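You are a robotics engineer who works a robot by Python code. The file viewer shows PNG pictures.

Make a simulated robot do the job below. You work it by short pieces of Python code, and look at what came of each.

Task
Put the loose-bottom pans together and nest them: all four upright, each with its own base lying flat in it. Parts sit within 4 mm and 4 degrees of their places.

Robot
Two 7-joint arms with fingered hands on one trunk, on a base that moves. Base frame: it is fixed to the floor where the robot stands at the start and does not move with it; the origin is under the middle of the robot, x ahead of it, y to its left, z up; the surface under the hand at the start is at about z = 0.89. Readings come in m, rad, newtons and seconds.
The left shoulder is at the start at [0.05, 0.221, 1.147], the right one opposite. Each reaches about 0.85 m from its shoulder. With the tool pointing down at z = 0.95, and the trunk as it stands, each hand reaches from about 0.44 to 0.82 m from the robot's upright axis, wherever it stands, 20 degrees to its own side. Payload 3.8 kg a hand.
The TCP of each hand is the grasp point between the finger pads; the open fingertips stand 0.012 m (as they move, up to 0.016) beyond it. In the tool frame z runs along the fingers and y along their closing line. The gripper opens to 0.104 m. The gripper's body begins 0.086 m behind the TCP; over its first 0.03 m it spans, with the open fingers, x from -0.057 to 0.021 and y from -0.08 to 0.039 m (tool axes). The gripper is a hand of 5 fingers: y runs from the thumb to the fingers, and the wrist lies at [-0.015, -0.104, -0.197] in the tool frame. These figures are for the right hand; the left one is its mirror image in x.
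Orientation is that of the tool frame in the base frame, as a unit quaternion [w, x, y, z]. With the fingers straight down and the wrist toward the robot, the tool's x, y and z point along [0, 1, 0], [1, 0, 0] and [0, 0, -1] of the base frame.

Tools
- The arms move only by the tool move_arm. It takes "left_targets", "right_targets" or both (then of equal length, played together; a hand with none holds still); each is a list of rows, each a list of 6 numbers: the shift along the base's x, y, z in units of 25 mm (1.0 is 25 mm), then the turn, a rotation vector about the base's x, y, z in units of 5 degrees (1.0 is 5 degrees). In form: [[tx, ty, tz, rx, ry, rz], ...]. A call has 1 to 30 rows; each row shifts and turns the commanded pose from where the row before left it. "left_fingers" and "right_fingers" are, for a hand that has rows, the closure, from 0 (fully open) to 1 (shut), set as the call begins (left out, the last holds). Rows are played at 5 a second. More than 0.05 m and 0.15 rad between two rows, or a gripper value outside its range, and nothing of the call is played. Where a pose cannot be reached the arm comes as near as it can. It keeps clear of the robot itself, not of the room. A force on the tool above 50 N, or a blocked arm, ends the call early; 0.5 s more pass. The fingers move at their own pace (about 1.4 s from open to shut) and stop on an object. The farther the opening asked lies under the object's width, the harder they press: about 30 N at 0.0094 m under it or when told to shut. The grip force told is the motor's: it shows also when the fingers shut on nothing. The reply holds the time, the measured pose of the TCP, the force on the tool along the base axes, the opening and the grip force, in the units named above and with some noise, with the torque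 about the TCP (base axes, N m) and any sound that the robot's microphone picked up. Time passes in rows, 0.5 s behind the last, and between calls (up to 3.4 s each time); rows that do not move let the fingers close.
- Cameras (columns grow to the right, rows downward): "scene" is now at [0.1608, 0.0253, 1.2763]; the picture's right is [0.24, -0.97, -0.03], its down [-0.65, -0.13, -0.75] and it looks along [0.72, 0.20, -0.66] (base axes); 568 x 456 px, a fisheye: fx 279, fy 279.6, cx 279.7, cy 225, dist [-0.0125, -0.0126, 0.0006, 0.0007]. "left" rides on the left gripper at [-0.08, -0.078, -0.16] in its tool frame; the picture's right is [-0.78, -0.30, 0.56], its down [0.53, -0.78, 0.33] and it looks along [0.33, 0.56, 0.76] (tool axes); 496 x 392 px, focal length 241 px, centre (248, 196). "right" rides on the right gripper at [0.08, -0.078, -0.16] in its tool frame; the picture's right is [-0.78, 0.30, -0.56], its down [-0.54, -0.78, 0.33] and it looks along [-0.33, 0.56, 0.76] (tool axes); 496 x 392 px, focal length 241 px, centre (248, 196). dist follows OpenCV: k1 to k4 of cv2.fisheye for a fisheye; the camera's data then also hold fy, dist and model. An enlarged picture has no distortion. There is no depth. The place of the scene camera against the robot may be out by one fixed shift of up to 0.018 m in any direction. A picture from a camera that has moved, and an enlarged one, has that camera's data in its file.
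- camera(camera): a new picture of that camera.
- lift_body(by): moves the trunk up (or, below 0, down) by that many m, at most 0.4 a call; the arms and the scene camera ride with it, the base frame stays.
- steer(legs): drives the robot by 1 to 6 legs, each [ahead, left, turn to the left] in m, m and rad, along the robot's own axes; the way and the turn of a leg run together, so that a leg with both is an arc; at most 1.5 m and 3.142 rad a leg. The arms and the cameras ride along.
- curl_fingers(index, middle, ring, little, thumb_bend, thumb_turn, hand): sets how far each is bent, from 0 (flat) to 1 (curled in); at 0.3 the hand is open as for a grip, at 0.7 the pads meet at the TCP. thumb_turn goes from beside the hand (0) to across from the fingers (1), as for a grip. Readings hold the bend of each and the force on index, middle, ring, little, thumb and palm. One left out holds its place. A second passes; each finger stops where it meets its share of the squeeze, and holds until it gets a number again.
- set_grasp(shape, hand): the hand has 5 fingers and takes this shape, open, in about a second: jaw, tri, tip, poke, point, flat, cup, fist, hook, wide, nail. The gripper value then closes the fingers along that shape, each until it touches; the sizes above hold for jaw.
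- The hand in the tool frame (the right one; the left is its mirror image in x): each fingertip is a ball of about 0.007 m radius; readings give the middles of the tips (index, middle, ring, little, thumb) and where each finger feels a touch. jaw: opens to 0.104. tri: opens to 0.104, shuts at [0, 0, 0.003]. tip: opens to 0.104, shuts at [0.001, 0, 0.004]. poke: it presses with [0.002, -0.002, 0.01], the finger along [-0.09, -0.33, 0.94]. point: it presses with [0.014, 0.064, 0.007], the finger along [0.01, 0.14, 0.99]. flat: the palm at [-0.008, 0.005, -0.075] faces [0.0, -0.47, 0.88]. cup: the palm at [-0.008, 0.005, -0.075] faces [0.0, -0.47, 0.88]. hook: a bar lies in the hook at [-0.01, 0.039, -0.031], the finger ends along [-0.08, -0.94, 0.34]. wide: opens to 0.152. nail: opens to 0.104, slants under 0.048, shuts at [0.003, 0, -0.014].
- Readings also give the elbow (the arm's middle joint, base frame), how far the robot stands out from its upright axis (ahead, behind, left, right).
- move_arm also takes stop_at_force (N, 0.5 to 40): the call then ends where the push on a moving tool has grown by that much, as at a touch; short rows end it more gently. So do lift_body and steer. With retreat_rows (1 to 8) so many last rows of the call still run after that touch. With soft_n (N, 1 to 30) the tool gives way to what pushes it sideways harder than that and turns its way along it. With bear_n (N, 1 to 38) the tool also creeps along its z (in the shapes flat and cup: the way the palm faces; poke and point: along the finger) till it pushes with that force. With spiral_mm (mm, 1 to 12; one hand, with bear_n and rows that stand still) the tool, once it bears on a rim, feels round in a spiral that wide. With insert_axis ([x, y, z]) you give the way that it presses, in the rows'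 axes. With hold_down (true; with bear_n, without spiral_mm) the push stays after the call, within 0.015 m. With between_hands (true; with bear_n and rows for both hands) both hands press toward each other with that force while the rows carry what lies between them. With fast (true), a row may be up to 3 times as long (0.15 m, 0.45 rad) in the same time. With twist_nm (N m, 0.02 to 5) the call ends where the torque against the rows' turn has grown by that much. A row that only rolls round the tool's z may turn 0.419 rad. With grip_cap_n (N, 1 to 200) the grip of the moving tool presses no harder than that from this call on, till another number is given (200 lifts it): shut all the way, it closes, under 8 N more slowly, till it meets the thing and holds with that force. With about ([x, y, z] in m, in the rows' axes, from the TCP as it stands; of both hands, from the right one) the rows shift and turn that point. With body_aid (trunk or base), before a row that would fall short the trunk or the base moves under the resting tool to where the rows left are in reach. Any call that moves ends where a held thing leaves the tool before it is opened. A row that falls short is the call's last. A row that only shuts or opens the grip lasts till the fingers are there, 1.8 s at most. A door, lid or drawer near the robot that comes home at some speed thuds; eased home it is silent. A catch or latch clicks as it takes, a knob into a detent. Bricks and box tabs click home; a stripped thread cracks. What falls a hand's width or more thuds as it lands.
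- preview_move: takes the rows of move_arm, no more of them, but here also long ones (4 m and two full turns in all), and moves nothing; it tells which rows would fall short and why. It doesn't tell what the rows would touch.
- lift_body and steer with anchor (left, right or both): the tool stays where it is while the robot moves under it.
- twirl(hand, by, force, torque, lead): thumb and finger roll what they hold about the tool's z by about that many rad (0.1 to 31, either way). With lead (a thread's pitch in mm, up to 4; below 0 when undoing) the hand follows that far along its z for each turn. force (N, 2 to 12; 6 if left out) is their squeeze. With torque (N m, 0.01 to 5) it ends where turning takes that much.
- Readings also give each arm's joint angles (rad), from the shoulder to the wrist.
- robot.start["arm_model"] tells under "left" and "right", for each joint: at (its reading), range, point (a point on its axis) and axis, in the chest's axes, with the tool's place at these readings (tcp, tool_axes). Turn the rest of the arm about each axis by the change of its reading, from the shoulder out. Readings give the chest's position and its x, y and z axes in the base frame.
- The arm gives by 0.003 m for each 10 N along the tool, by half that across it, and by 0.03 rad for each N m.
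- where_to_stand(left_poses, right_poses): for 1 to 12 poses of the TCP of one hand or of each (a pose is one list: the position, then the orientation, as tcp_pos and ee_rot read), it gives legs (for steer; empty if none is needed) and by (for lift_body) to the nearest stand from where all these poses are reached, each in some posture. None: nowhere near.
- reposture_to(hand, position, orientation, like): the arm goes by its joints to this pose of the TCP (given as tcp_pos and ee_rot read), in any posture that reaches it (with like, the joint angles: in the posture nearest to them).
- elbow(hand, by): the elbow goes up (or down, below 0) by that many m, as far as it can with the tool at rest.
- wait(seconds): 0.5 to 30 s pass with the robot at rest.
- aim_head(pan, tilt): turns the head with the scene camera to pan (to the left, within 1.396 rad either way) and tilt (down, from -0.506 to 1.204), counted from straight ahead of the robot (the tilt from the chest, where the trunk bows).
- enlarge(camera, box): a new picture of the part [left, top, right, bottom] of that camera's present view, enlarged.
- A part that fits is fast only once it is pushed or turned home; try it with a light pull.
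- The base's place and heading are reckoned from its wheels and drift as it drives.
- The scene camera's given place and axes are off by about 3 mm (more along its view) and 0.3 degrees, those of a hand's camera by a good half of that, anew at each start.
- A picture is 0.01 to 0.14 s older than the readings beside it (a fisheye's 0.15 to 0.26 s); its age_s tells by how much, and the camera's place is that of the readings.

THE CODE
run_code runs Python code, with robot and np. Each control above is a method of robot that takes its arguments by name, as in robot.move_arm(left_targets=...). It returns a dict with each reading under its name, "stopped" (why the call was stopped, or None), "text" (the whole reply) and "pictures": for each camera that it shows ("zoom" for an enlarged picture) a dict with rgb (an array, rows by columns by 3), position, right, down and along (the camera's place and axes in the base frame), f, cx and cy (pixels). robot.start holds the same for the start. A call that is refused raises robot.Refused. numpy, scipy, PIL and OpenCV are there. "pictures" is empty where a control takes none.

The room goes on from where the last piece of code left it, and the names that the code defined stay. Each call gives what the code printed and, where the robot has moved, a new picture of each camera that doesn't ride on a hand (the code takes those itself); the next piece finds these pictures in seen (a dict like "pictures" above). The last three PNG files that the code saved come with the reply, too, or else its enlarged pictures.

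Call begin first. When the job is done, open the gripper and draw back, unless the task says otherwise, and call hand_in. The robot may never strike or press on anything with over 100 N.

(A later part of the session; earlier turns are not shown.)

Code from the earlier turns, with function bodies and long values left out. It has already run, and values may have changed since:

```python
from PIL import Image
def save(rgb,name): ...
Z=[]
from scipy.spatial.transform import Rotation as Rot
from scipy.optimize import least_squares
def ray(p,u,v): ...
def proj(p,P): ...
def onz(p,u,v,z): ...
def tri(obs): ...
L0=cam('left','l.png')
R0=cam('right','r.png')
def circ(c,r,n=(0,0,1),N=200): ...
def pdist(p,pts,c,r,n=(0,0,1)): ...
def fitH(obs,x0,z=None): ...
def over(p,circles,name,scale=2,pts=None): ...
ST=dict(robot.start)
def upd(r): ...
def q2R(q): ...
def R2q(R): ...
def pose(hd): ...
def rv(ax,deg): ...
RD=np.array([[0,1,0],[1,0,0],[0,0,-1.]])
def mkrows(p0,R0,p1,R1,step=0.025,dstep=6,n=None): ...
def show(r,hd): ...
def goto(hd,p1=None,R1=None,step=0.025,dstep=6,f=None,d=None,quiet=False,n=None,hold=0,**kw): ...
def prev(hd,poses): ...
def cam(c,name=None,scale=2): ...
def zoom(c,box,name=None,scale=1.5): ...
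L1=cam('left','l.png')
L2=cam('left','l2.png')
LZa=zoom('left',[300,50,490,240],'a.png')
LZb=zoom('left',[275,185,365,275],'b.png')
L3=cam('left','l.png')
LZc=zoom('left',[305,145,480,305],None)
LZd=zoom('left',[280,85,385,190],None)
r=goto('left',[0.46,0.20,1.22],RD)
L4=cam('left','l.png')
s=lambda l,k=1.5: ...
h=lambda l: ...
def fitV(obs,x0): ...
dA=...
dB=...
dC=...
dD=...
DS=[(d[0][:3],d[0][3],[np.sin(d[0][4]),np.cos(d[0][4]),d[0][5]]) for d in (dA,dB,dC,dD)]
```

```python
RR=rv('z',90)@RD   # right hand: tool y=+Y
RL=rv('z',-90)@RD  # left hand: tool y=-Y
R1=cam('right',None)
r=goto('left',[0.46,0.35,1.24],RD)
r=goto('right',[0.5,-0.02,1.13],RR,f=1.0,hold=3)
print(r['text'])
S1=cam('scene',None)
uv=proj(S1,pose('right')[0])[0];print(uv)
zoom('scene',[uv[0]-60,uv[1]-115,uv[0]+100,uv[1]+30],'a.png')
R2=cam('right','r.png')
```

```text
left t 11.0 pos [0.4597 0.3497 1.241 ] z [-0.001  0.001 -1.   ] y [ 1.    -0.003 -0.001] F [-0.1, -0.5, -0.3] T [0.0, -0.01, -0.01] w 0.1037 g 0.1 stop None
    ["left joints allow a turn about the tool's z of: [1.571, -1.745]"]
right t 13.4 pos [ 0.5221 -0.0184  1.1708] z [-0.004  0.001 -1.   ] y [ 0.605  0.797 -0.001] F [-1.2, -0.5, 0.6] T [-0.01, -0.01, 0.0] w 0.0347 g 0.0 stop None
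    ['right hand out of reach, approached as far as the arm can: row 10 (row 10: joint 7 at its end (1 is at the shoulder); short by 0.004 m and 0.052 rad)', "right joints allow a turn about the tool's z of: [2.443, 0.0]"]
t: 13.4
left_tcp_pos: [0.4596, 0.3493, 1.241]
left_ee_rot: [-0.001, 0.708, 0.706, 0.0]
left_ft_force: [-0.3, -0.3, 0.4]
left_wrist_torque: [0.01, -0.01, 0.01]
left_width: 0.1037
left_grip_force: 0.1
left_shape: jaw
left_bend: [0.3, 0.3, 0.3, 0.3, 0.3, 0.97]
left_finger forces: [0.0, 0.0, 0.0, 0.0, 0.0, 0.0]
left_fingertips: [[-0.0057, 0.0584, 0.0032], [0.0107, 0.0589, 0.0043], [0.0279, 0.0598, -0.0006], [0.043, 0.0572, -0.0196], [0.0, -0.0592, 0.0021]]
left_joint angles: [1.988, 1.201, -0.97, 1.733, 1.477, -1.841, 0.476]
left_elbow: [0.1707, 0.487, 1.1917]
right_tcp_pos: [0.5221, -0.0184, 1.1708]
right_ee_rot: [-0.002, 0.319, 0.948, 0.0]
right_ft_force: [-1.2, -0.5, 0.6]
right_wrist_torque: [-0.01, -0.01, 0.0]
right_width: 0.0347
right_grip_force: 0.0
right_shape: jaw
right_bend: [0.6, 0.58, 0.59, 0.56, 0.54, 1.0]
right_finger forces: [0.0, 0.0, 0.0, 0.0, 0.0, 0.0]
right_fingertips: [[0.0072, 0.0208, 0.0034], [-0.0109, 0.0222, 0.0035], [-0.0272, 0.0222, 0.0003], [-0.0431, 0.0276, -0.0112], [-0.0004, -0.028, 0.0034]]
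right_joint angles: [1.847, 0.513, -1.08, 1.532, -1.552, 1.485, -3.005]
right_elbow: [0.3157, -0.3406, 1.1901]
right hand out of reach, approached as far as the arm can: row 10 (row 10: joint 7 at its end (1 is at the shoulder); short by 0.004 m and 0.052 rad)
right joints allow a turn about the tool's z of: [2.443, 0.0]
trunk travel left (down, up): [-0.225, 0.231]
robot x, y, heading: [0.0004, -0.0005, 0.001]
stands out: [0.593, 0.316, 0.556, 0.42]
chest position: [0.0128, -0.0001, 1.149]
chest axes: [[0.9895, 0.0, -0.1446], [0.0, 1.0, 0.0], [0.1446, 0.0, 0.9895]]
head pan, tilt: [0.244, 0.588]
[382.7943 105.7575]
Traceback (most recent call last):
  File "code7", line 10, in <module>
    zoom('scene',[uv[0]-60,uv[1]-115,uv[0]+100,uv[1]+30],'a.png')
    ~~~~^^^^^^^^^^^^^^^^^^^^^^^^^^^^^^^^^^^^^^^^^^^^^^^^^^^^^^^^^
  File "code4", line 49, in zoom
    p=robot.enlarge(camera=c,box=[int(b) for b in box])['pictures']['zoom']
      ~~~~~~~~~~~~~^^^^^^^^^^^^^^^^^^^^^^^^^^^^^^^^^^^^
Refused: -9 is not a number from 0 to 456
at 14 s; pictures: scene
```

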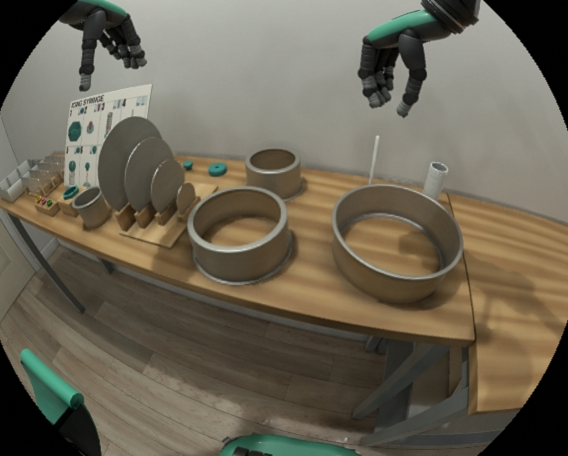

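```python
AM=robot.start['arm_model']
def fkc(hd,q):
    m=AM[hd]; R=np.eye(3); t=np.zeros(3); pts=[]
    for i in range(7):
        a=np.array(m['axis'][i]);a=a/np.linalg.norm(a);p=np.array(m['point'][i])
        pts.append(R@p+t)
        Ri=Rot.from_rotvec(a*(q[i]-m['at'][i])).as_matrix()
        t=R@(p-Ri@p)+t; R=R@Ri
    return R@np.array(m['tcp'])+t, R@np.array(m['tool_axes']).T, np.array(pts)
def chest(): return np.array(ST['chest position']),np.array(ST['chest axes']).T
def fk(hd,q,ch=None):
    c,C=ch or chest(); p,R,pts=fkc(hd,q); return C@p+c,C@R,pts@C.T+c
for hd in ('left','right'):
    p,R,pts=fk(hd,ST[hd+'_joint angles']); print(p,pose(hd)[0],np.degrees(Rot.from_matrix(R@pose(hd)[1].T).magnitude()),pts[3],ST[hd+'_elbow'])
q=ST['left_joint angles']; print(fk('right',q)[:2],fk('left',q)[:2])
def ik(hd,p,R,q0,ch=None,wq=0.002):
    rg=np.array(AM[hd]['range']); mid=rg.mean(1); half=(rg[:,1]-rg[:,0])/2
    q0=np.clip(q0,rg[:,0]+.03,rg[:,1]-.03)
    def f(q):
        a,B,_=fk(hd,q,ch); return np.r_[a-p,0.2*Rot.from_matrix(B@R.T).as_rotvec(),wq*((q-mid)/half)**3,0.0005*(q-q0)]
    s_=least_squares(f,q0,bounds=(rg[:,0]+.02,rg[:,1]-.02),max_nfev=60)
    return s_.x,np.linalg.norm(s_.fun[:6])
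r=goto('right',[0.5,-0.02,1.10],f=1.0,hold=3)
S1=cam('scene',None)
uv=proj(S1,pose('right')[0])[0];print(uv)
zoom('scene',[uv[0]-50,max(0,uv[1]-115),uv[0]+100,uv[1]+30],'a.png')
R2=cam('right','r.png')
print(ST['right_fingertips'],ST['right_bend'])
```

```text
[0.4601 0.3496 1.2411] [0.4596 0.3493 1.241 ] 0.141625123893695 [0.1711 0.4843 1.1941] [0.1707, 0.487, 1.1917]
[ 0.5224 -0.0186  1.1714] [ 0.5221 -0.0184  1.1708] 0.2157144567491205 [ 0.3152 -0.3419  1.1923] [0.3157, -0.3406, 1.1901]
(array([ 0.46  , -0.3501,  1.241 ]), array([[-0.0018,  1.    , -0.003 ],
       [ 1.    ,  0.0018, -0.003 ],
       [-0.003 , -0.003 , -1.    ]])) (array([0.4601, 0.3496, 1.2411]), array([[ 0.0018,  1.    , -0.0028],
       [ 1.    , -0.0018,  0.0032],
       [ 0.0032, -0.0028, -1.    ]]))
right t 16.0 pos [ 0.5007 -0.0181  1.101 ] z [-0.001  0.003 -1.   ] y [0.605 0.797 0.001] F [0.2, 1.0, -0.8] T [0.0, 0.02, -0.03] w 0.0 g 29.9 stop None
    ['left_mean force: [0.14, 0.21, 0.27]', 'right_mean force: [-0.03, 0.13, -0.05]', "right joints allow a turn about the tool's z of: [2.967, 0.0]"]
[376.7909 159.6935]
[[0.0061, 0.004, 0.0044], [-0.0116, 0.0016, 0.0032], [-0.0268, 0.0041, -0.0001], [-0.043, 0.0049, -0.0121], [-0.0014, 0.0009, 0.0]] [0.7, 0.71, 0.71, 0.71, 0.75, 1.0]
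at 16 s; pictures: scene, a.png, r.png
```

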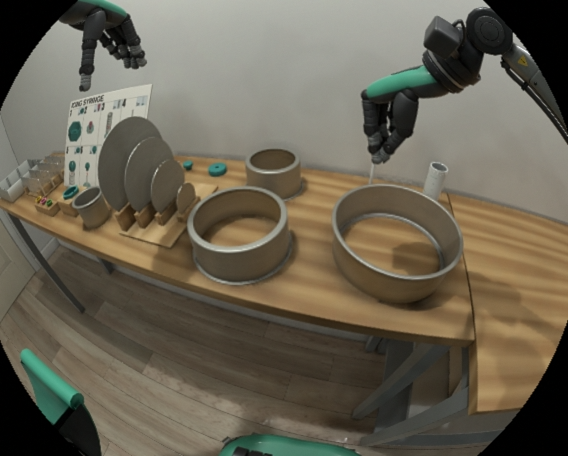

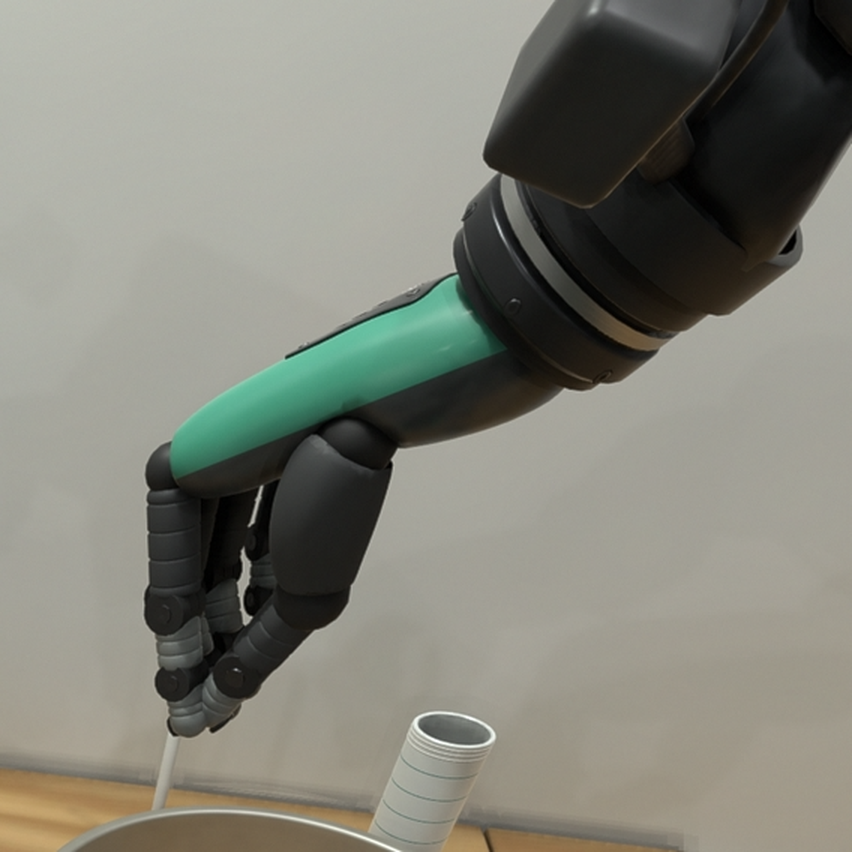

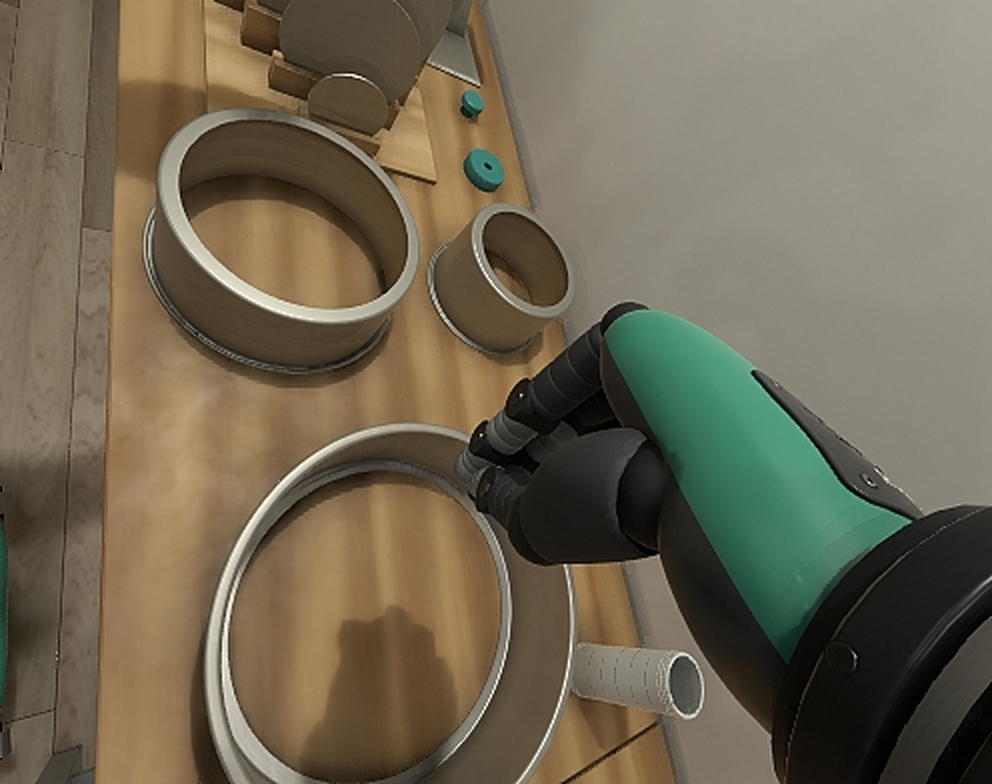

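```python
r=goto('right',[0.48,-0.15,1.2],RD,f=0.0,hold=2)
r=upd(robot.lift_body(by=0.12)); show(r,'right'); show(r,'left'); print(ST['chest position'],ST['chest axes'],ST['stands out'])
q,e=ik('right',np.array([0.48,-0.22,1.27]),RD,np.array([1.2,0.9,-0.3,1.8,1.2,-1.6,0.4]));print(q,e)
r=upd(robot.reposture_to(hand='right',position=[0.48,-0.22,1.27],orientation=R2q(RD),like=list(map(float,q)))); show(r,'right'); print(ST['right_joint angles'])
```

```text
right t 18.6 pos [ 0.4796 -0.1526  1.1981] z [ 0.004  0.004 -1.   ] y [ 1.    -0.     0.004] F [-0.1, 0.6, -0.3] T [0.01, 0.02, 0.0] w 0.1021 g 0.1 stop None
    ['left_mean force: [0.0, 0.51, -0.2]', 'right_mean force: [-0.04, -0.91, -0.53]', "right joints allow a turn about the tool's z of: [1.92, -0.698]"]
right t 20.7 pos [ 0.4804 -0.153   1.3181] z [ 0.003  0.003 -1.   ] y [1.    0.003 0.003] F [0.2, -0.5, -0.5] T [0.03, 0.05, 0.01] w 0.1021 g 0.1 stop None
left t 20.7 pos [0.4621 0.3484 1.3591] z [-0.004  0.001 -1.   ] y [ 1.    -0.001 -0.004] F [-1.6, -0.2, 0.0] T [0.02, 0.02, -0.01] w 0.1037 g 0.1 stop None
[-0.0203, -0.0, 1.275] [[0.9994, 0.0, -0.0337], [0.0, 1.0, 0.0], [0.0337, 0.0, 0.9994]] [0.556, 0.316, 0.533, 0.483]
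[ 1.8594  1.0488 -1.2881  1.9181  1.3708 -1.5799  0.8409] 1.0409692779494725e-05
right t 25.5 pos [ 0.4803 -0.2204  1.2706] z [ 0.     0.003 -1.   ] y [1. 0. 0.] F [-0.5, 0.8, 0.7] T [-0.01, -0.02, 0.0] w 0.1021 g 0.1 stop None
[1.801, 1.044, -1.225, 1.923, 1.349, -1.604, 0.841]
at 26 s; pictures: scene
```

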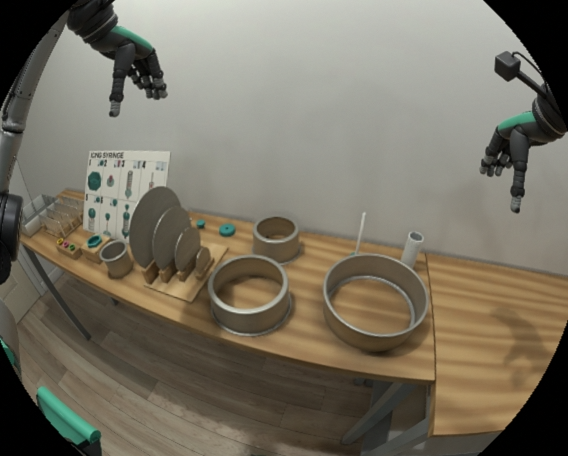

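```python
r=upd(robot.aim_head(pan=0.2,tilt=0.8))
def zoomat(c,P,rad,name=None,scale=1.5,p=None):
    p=p or cam(c)
    H,W=p['rgb'].shape[:2]
    pts=np.array(P)+rad*np.r_[np.eye(3),-np.eye(3),[p['right'],-p['right'],p['down'],-p['down']]]
    q=proj(p,pts); lo=np.clip(q.min(0),0,[W-12,H-12]); hi=np.clip(q.max(0),lo+12,[W,H])
    return zoom(c,[lo[0],lo[1],hi[0],hi[1]],name,scale)
r=goto('right',[0.44,-0.20,1.12],RD)
RA1=zoomat('right',[0.53,-0.08,0.93],0.13,'a.png',2)
r=goto('right',[0.45,-0.06,1.15],rv('z',-40)@RD)
RA2=zoomat('right',[0.53,-0.08,0.93],0.13,'b.png',2)
r=goto('right',[0.45,-0.25,1.2],RD)
SA1=zoomat('scene',[0.53,-0.08,0.93],0.13,'c.png',1.5)
```

```text
right t 28.5 pos [ 0.4404 -0.1984  1.1202] z [ 0.001  0.001 -1.   ] y [1.    0.001 0.001] F [0.5, 0.3, -0.3] T [-0.02, 0.01, 0.02] w 0.1021 g 0.0 stop None
    ["right joints allow a turn about the tool's z of: [2.094, -3.84]"]
right t 30.6 pos [ 0.448  -0.0627  1.1516] z [-0.008 -0.002 -1.   ] y [ 0.761 -0.649 -0.005] F [0.3, 0.5, -0.1] T [-0.03, 0.0, 0.03] w 0.1021 g 0.1 stop None
    ["right joints allow a turn about the tool's z of: [1.571, -4.538]"]
right t 32.7 pos [ 0.4527 -0.2477  1.1973] z [ 0.003  0.003 -1.   ] y [1.    0.006 0.003] F [0.5, 0.0, -0.8] T [-0.02, 0.03, 0.0] w 0.1021 g 0.2 stop None
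    ["right joints allow a turn about the tool's z of: [2.443, -3.316]"]
at 33 s; pictures: scene, a.png, b.png, c.png
```

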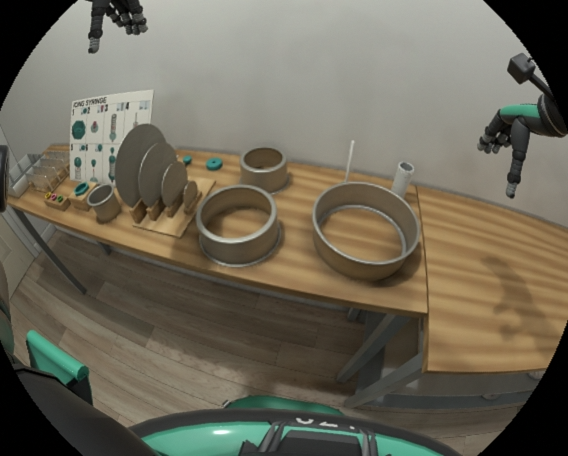

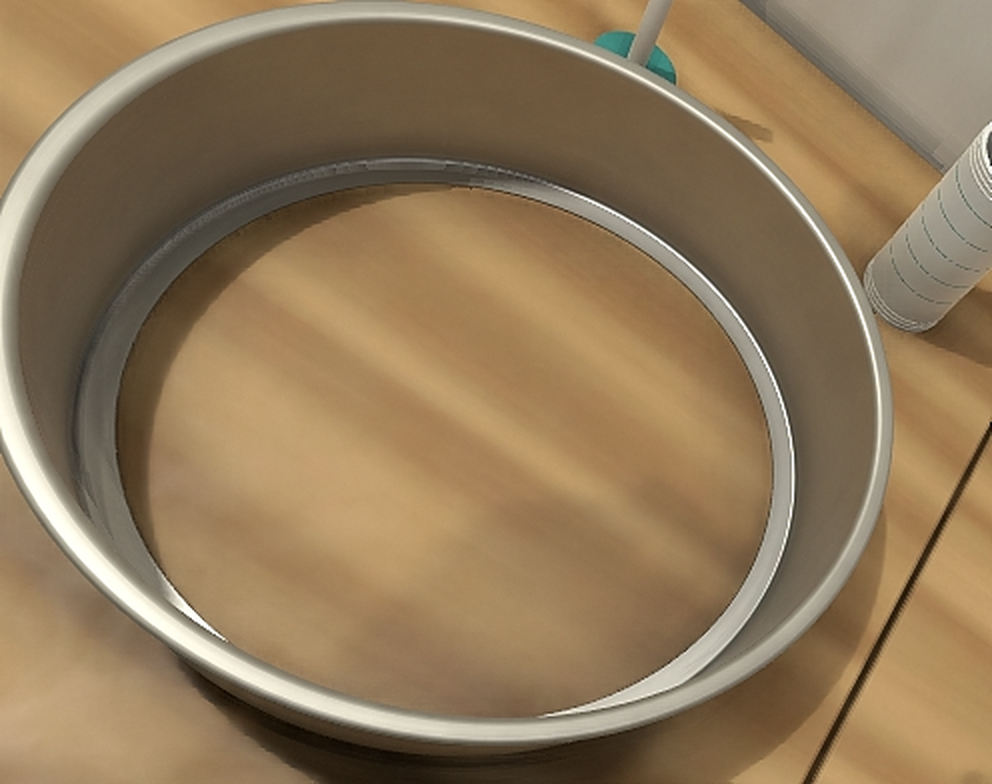

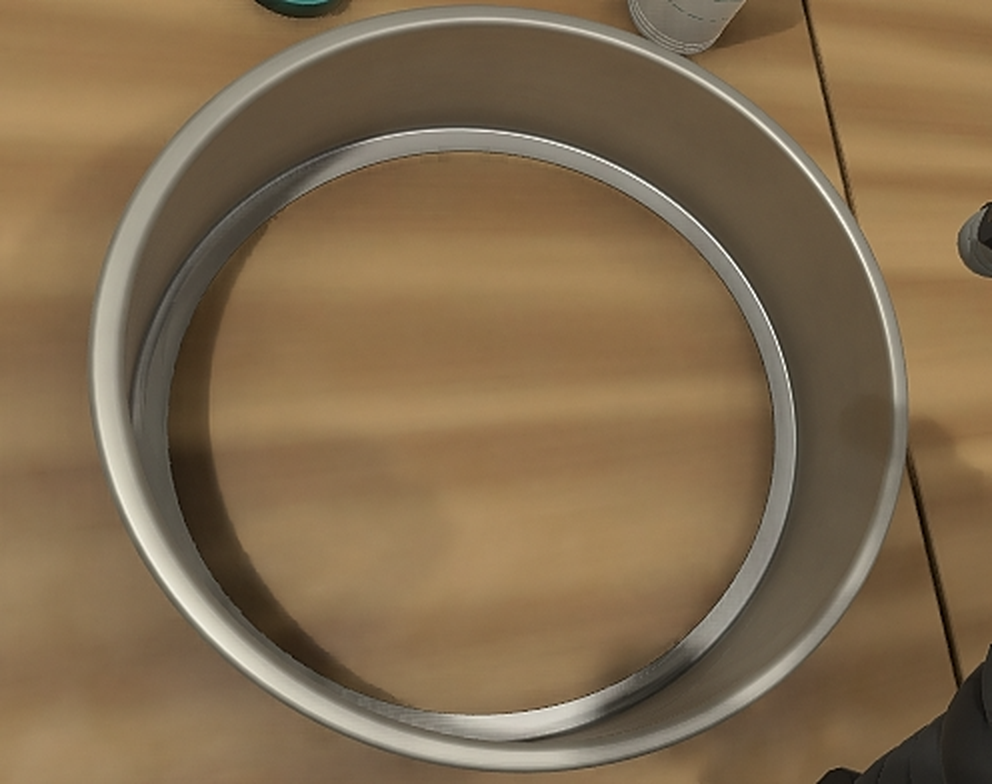

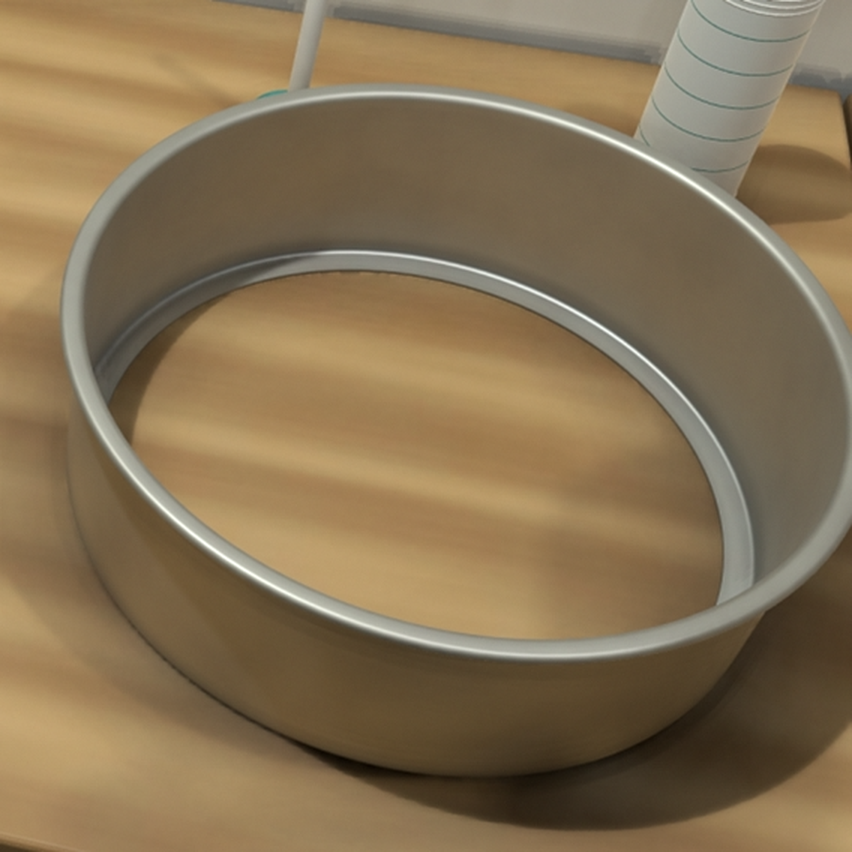

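```python
from scipy.ndimage import map_coordinates,gaussian_filter
def edges(p,c,r,n=(0,0,1),win=5,N=120,thr=6,sel=None):
    im=gaussian_filter(p['rgb'].astype(float),(0.8,0.8,0)); H,W=im.shape[:2]
    P=circ(c,r,n,N); q=proj(p,P); t=np.roll(q,-1,0)-np.roll(q,1,0); t/=np.linalg.norm(t,axis=1)[:,None]; nr=np.c_[t[:,1],-t[:,0]]
    ss=np.arange(-win,win+.01,0.25); out=[]
    for i in range(N):
        if sel is not None and not sel(P[i]): continue
        if (P[i]-p['position'])@p['along']<0.02: continue
        if not(win<q[i,0]<W-1-win and win<q[i,1]<H-1-win): continue
        xy=q[i]+ss[:,None]*nr[i]
        v=np.stack([np.mean([map_coordinates(im[...,k],[xy[:,1]+o*t[i,1],xy[:,0]+o*t[i,0]],order=1,mode='nearest') for o in(-1,0,1)],0) for k in range(3)],1)
        v=np.c_[v.mean(1),2*(v[:,0]-v[:,2])]
        g=np.linalg.norm(v[4:]-v[:-4],axis=1); j=g.argmax()
        if g[j]>thr and 0<j<len(g)-1: out.append(xy[j+2])
    return np.array(out)
Alip=[(RA1,h([(118,425),(420,184),(772,460),(640,680),(220,232),(640,250),(160,585)])),(RA2,h([(167,425),(460,151),(775,430),(490,714),(270,215),(680,225),(700,628),(260,627)]))]
Atop=[(RA1,h([(893,425),(370,0),(500,742),(100,85),(700,92),(770,660),(130,625)])),(RA2,h([(89,380),(480,5),(908,400),(530,771),(200,160),(780,125),(780,682),(220,657)]))]
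x,res=fitH(Alip,[0.53,-0.08,0.89,0.104]);print(x,res)
y,res=fitH(Atop,[0.53,-0.08,0.97,0.121]);print(y,res)
Awall=[(RA1,h([(72,440),(400,155),(797,465)])),(RA2,h([(132,400),(455,125),(798,420)]))]
print(fitH(Awall,[0.53,-0.08,0.89,0.114],z=x[2]))
Ain=[(RA1,h([(20,320),(400,25),(875,420),(520,718)])),(RA2,h([(124,370),(480,26),(891,400),(520,742)]))]
print(fitH(Ain,[0.53,-0.08,0.97,0.114],z=y[2]))
sl=s([(109,405),(360,271),(722,560),(560,322),(240,288)]); st=s([(61,310),(390,84),(570,661),(200,560),(740,200),(760,612),(150,152)])
def f(d):
    p=dict(SA1);p['position']=SA1['position']+d
    return np.r_[pdist(p,np.array(sl),x[:3],x[3]),pdist(p,np.array(st),y[:3],y[3])]
s_=least_squares(f,[0.001,0.001,0.001],diff_step=1e-2);print(s_.x,s_.fun.round(1))
print(fitH([(L4,h([(818,320),(880,240),(985,207),(850,385)]))],[0.53,-0.08,0.89,0.104],z=x[2]), pdist(L4,np.array(h([(818,320),(880,240),(985,207)])),x[:3],x[3]))
```

```text
[ 0.532  -0.0788  0.8927  0.1032] [ 0.9  1.2  0.7  0.2 -1.4  1.  -2.8  0.1 -0.4  0.4  1.3 -0.9 -1.5  0.1  1.8  0. ]
[ 0.5297 -0.0791  0.9688  0.1199] [-0.3 -0.4  0.4  0.5 -2.6 -0.2 -2.3 -2.5 -2.2  1.1  1.9  5.9 -0.7  2.2 -0.9 -0. ]
(array([ 0.5326, -0.079 ,  0.89  ,  0.1131]), array([-0.3, -0.3,  0.4,  0.7, -0.6, -0. ,  0. ]))
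(array([ 0.531 , -0.0789,  0.97  ,  0.1131]), array([ 0.5,  2.1,  0.2, -1.5, -1.8, -0.7,  1.1,  1.1,  0. ]))
[ 0.0002  0.0047 -0.0071] [ 3.8  0.3  0.8 -2.8  1.   0.  -0.7  2.  -6.7 -2.5  2.2  1. ]
(array([ 0.5378, -0.0846,  0.89  ,  0.0988]), array([-0.9,  1.2, -0.6,  0.5,  0. ])) [ 2.631   0.1719 -2.3627]
at 33 s; pictures: none, as the robot has not moved
```

```python
def refineH(cams,c,r,z=None,wins=(8,4),fixr=False,sel=None,verbose=True):
    x=np.r_[c,r]
    for w in wins:
        obs=[(p,edges(p,x[:3],x[3],win=max(2,w*p['f']/500),sel=sel)) for p in cams]; obs=[o for o in obs if len(o[1])>3]
        x0=x.copy()
        def f(x):
            return np.r_[np.concatenate([pdist(p,e,x[:3],x[3])/p['f']*300 for p,e in obs]),(x[2]-(x0[2] if z is None else z))*(1 if z is None else 1e5),(x[3]-r)*(1e5 if fixr else 1)]
        s_=least_squares(f,x,loss='cauchy',f_scale=0.4,x_scale=0.001); x=s_.x
    if verbose: print(x,'n',[len(o[1]) for o in obs],'inl',np.mean(abs(s_.fun)<0.5).round(2))
    return x
xa=refineH([RA1,RA2,R0,R1,R2],x[:3],x[3])
ya=refineH([RA1,RA2,R0,R1,R2],y[:3],y[3])
for p in [RA1,RA2,R0,R1,R2,L4]:
    refineH([p],xa[:3],xa[3],fixr=True); refineH([p],ya[:3],ya[3],fixr=True)
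over(RA1,[(xa[:3],xa[3]),(ya[:3],ya[3])],'a.png');over(RA2,[(xa[:3],xa[3]),(ya[:3],ya[3])],'b.png');over(SA1,[(xa[:3],xa[3]),(ya[:3],ya[3])],'c.png',1.5)
```

```text
[ 0.5323 -0.0785  0.8901  0.1036] n [119, 119, 110, 110, 109] inl 0.77
[ 0.5326 -0.0785  0.9649  0.1214] n [95, 104, 99, 101, 65] inl 0.77
[ 0.5324 -0.0785  0.8901  0.1036] n [119] inl 0.9
[ 0.5325 -0.0786  0.9653  0.1214] n [99] inl 0.85
[ 0.5338 -0.0795  0.8898  0.1036] n [120] inl 1.0
[ 0.534  -0.0795  0.9647  0.1214] n [111] inl 0.88
[ 0.5324 -0.0785  0.8902  0.1036] n [109] inl 0.95
[ 0.5326 -0.0786  0.9644  0.1214] n [99] inl 0.95
[ 0.5323 -0.0785  0.8902  0.1036] n [110] inl 0.93
[ 0.5325 -0.0785  0.9644  0.1214] n [100] inl 0.97
[ 0.5322 -0.0785  0.8895  0.1036] n [111] inl 0.9
[ 0.5323 -0.0787  0.9646  0.1214] n [64] inl 0.94
[ 0.5303 -0.0817  0.9005  0.1036] n [43] inl 0.82
[ 0.5361 -0.084   0.9578  0.1214] n [54] inl 0.59
at 33 s; pictures: a.png, b.png, c.png
```

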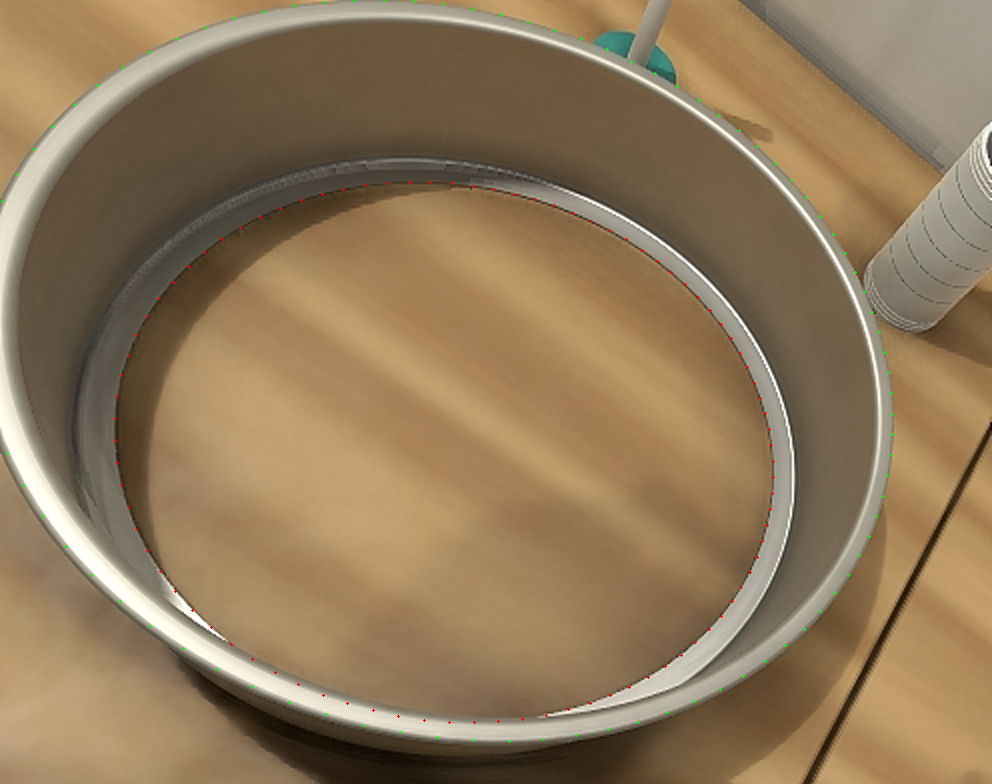

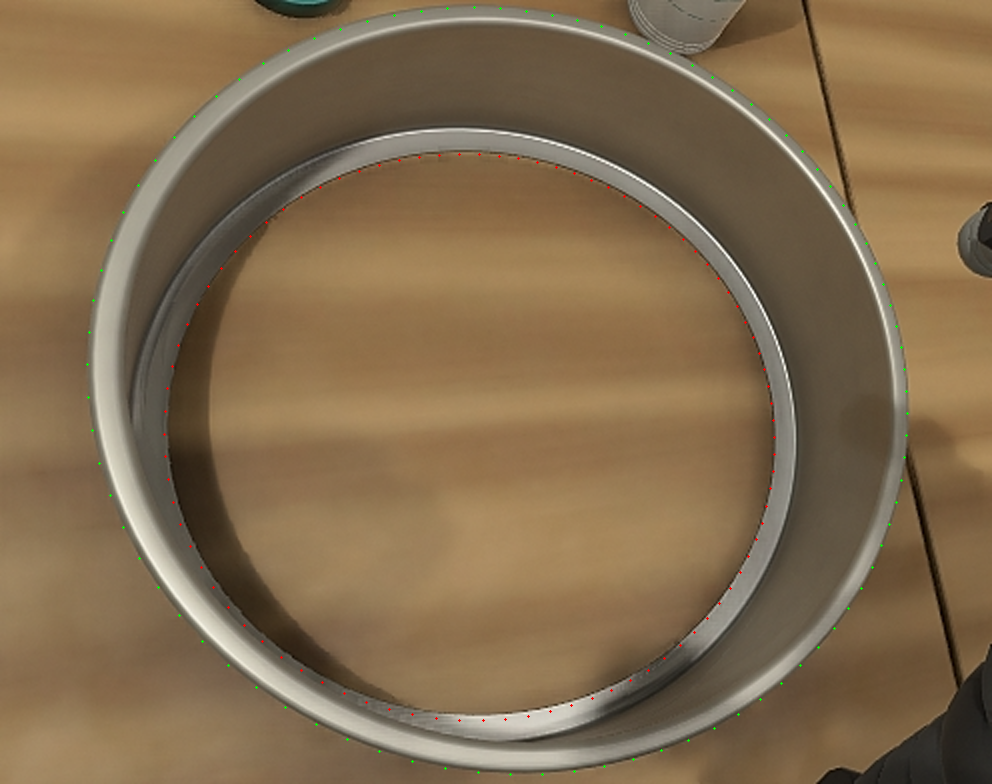

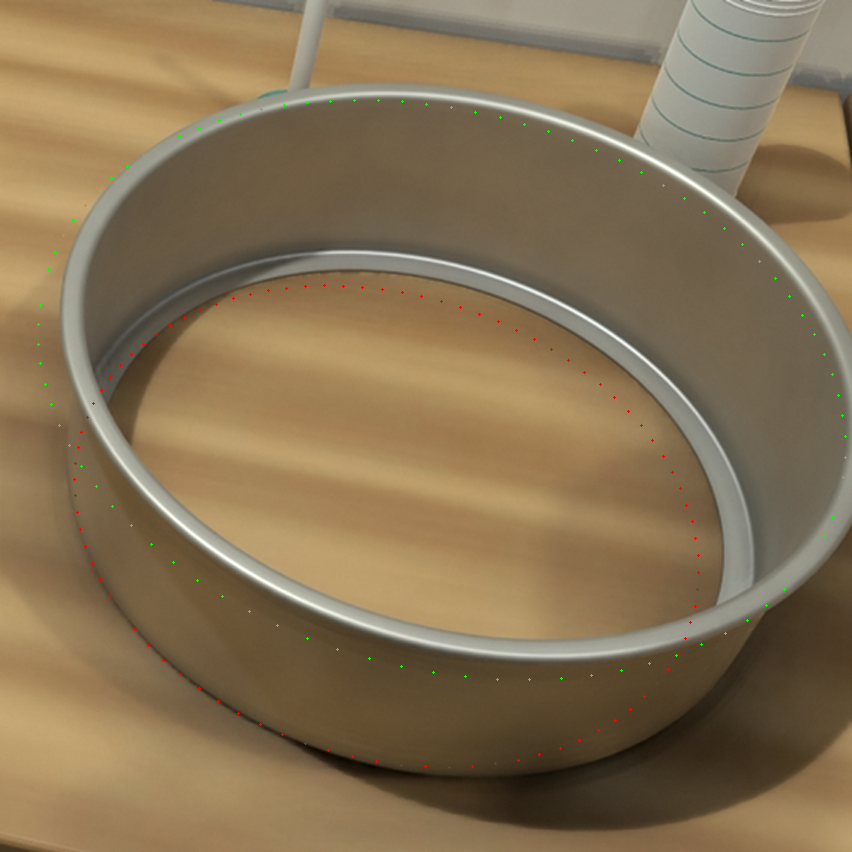

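```python
def f(d):
    p=dict(SA1);p['position']=SA1['position']+d
    return np.r_[pdist(p,np.array(sl),xa[:3],xa[3]),pdist(p,np.array(st),ya[:3],ya[3])]
s_=least_squares(f,[0.001,0.001,0.001],diff_step=1e-2);print(s_.x,s_.fun.round(1)); SOFF=s_.x
print('B lip'); 
bl=refineH([LZc,L0,L1,L3,L4],[0.495,0.2,0.967],0.077); refineH([R1,R2,R0],bl[:3],bl[3])
print('C lip'); 
cl=refineH([LZd,L0,L1,L3,L4],[0.70,0.192,0.967],0.052); refineH([R1,R2,R0],cl[:3],cl[3])
print('D'); dt=refineH([LZb,L2,L3,L1,L4],[0.492,0.614,0.966],0.0456)
dl=refineH([LZb],[dt[0],dt[1],0.89],0.0276,z=0.890)
over(LZc,[(bl[:3],bl[3])],'a.png');over(LZd,[(cl[:3],cl[3])],'b.png');over(R2,[(bl[:3],bl[3]),(cl[:3],cl[3])]+DS,'c.png')
```

```text
[-0.0019  0.0061 -0.0065] [ 2.1 -0.6  1.2 -3.3 -0.2  1.   0.   1.5 -6.5 -2.2  1.5  2. ]
B lip
[0.4961 0.203  0.9701 0.0781] n [120, 76, 70, 120, 120] inl 0.67
[0.4955 0.2049 0.9662 0.0777] n [42, 120, 42] inl 0.97
C lip
[0.7024 0.1936 0.9707 0.0523] n [120, 120, 120, 120, 120] inl 0.72
[0.7018 0.1963 0.9647 0.0525] n [120, 120, 120] inl 0.98
D
[0.4928 0.6147 0.9681 0.0455] n [119, 120, 98, 57, 78] inl 0.77
[0.4939 0.615  0.89   0.0274] n [95] inl 0.78
at 33 s; pictures: a.png, b.png, c.png
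```

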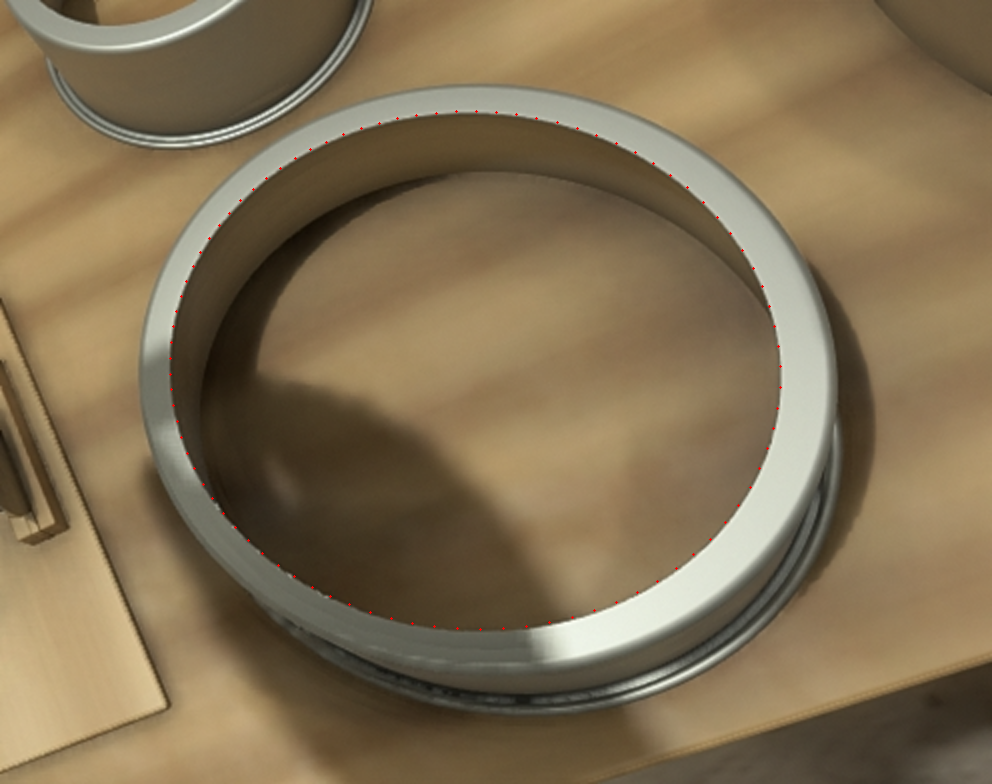

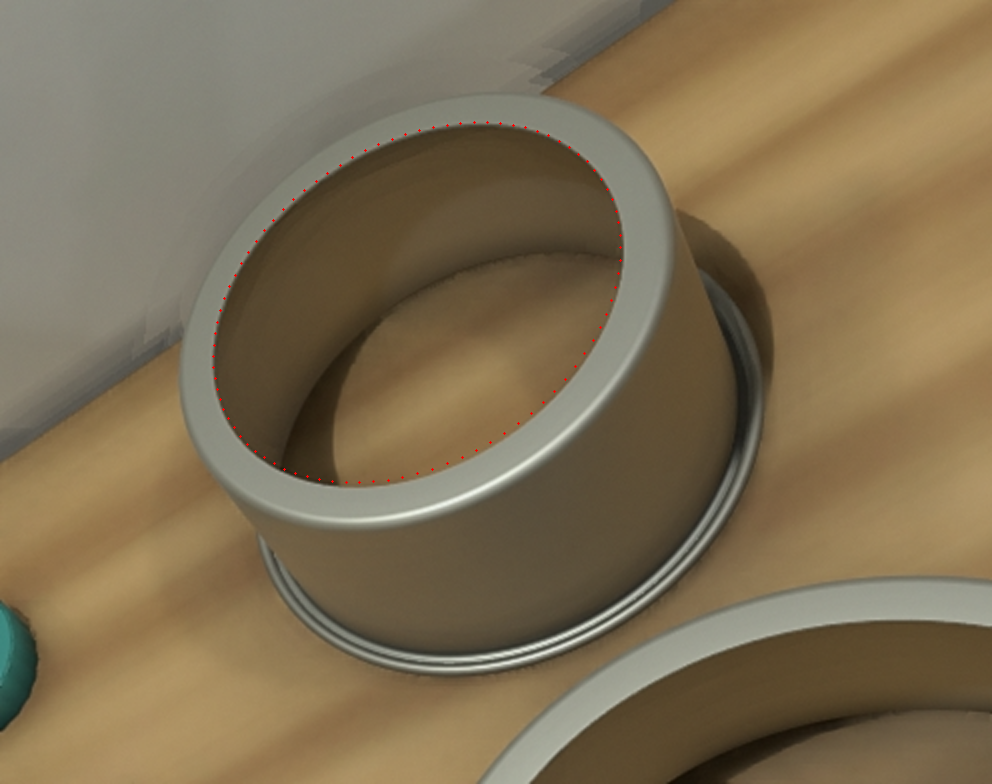

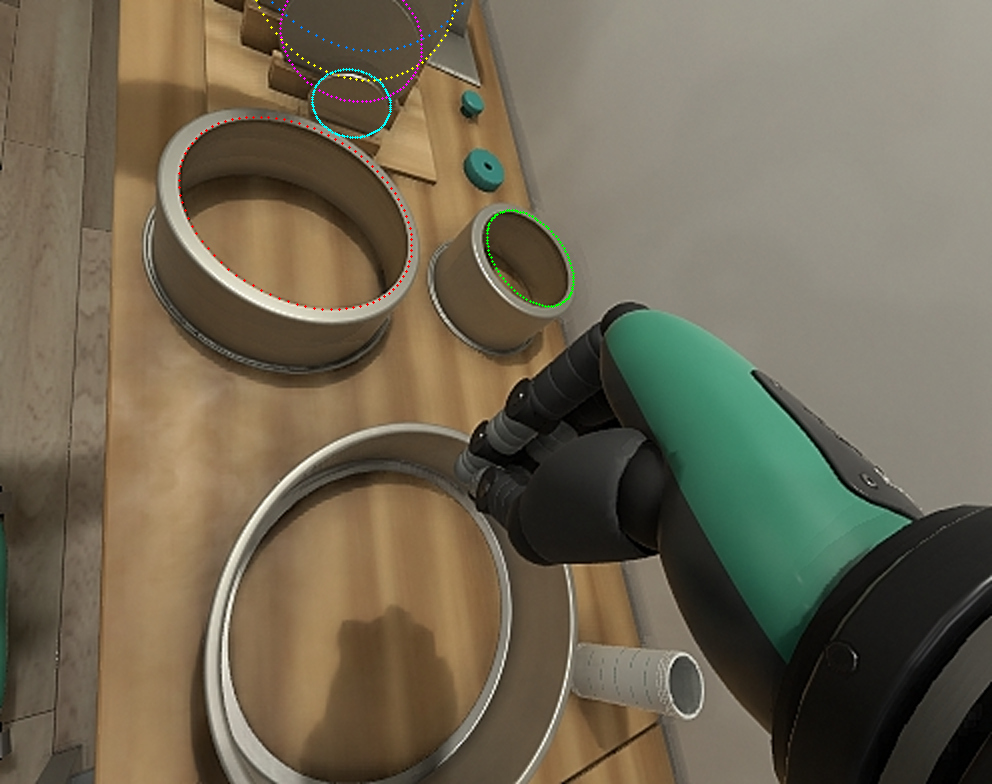

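```python
def settle(t=0.6): return upd(robot.wait(seconds=t))
CAMT={'left':(np.array([-0.08,-0.078,-0.16]),np.array([0.33,0.56,0.76])),'right':(np.array([0.08,-0.078,-0.16]),np.array([-0.33,0.56,0.76]))}
Bc=np.array([0.4958,0.204,0.967]); Ac=np.array([0.5324,-0.0785,0.89])
VL=[];VR=[]
for pos,R in [([0.46,0.30,1.22],RD),([0.47,0.30,1.18],rv('z',-45)@RD),([0.55,0.28,1.17],rv('z',-90)@RD),([0.55,0.26,1.16],rv('x',-30)@rv('z',-90)@RD),([0.48,0.22,1.2],RD),([0.46,0.16,1.16],rv('z',45)@RD)]:
    r=goto('left',pos,R,quiet=True); settle(1.0)
    p=cam('left'); VL.append(p); print(proj(p,Bc),pose('left')[0])
r=goto('left',[0.46,0.40,1.27],RD)
im=np.vstack([np.hstack([p['rgb'] for p in VL[:3]]),np.hstack([p['rgb'] for p in VL[3:]])]);save(im,'a.png')
for pos,R in [([0.46,-0.15,1.17],RD),([0.47,-0.05,1.18],rv('z',45)@RD),([0.58,0.0,1.17],rv('z',90)@RD),([0.58,0.10,1.16],rv('x',30)@rv('z',90)@RD),([0.48,0.08,1.16],RD),([0.46,-0.05,1.16],rv('z',-45)@RD)]:
    r=goto('right',pos,R,quiet=True); settle(1.0)
    p=cam('right'); VR.append(p); print(proj(p,Bc),pose('right')[0])
r=goto('right',[0.45,-0.3,1.22],RD)
im=np.vstack([np.hstack([p['rgb'] for p in VR[:3]]),np.hstack([p['rgb'] for p in VR[3:]])]);save(im,'b.png')
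```

```text
[[384.7334 220.387 ]] [0.461  0.3033 1.2182]
[[333.4215 204.875 ]] [0.4698 0.2993 1.1818]
[[335.9019 205.882 ]] [0.5498 0.2804 1.1685]
[[385.8054 286.6765]] [0.5495 0.2574 1.1597]
[[341.1604 255.9171]] [0.4813 0.2211 1.1996]
[[305.3222 233.916 ]] [0.4601 0.1597 1.1594]
left t 55.7 pos [0.4603 0.4025 1.2724] z [-0.001 -0.001 -1.   ] y [ 1.    -0.    -0.001] F [-0.3, 0.0, -0.3] T [0.03, -0.01, 0.03] w 0.1037 g 0.0 stop None
    ["left joints allow a turn about the tool's z of: [1.571, -2.094]"]
[[-119.8221   82.9965]] [ 0.4586 -0.1506  1.1689]
[[137.8768 117.9181]] [ 0.4706 -0.0513  1.1799]
[[179.2747 139.9488]] [0.5802 0.0012 1.1718]
[[104.3934 248.7187]] [0.5794 0.1016 1.1583]
[[ 91.0739 211.5206]] [0.4787 0.0797 1.1597]
[[-159.881   338.8259]] [ 0.4613 -0.0471  1.1589]
right t 79.0 pos [ 0.4507 -0.3047  1.222 ] z [ 0.001 -0.004 -1.   ] y [ 1.    -0.001  0.001] F [0.1, 0.3, 1.1] T [0.02, 0.01, 0.04] w 0.1021 g 0.0 stop None
    ["right joints allow a turn about the tool's z of: [2.443, -2.618]"]
at 79 s; pictures: scene, a.png, b.png
```

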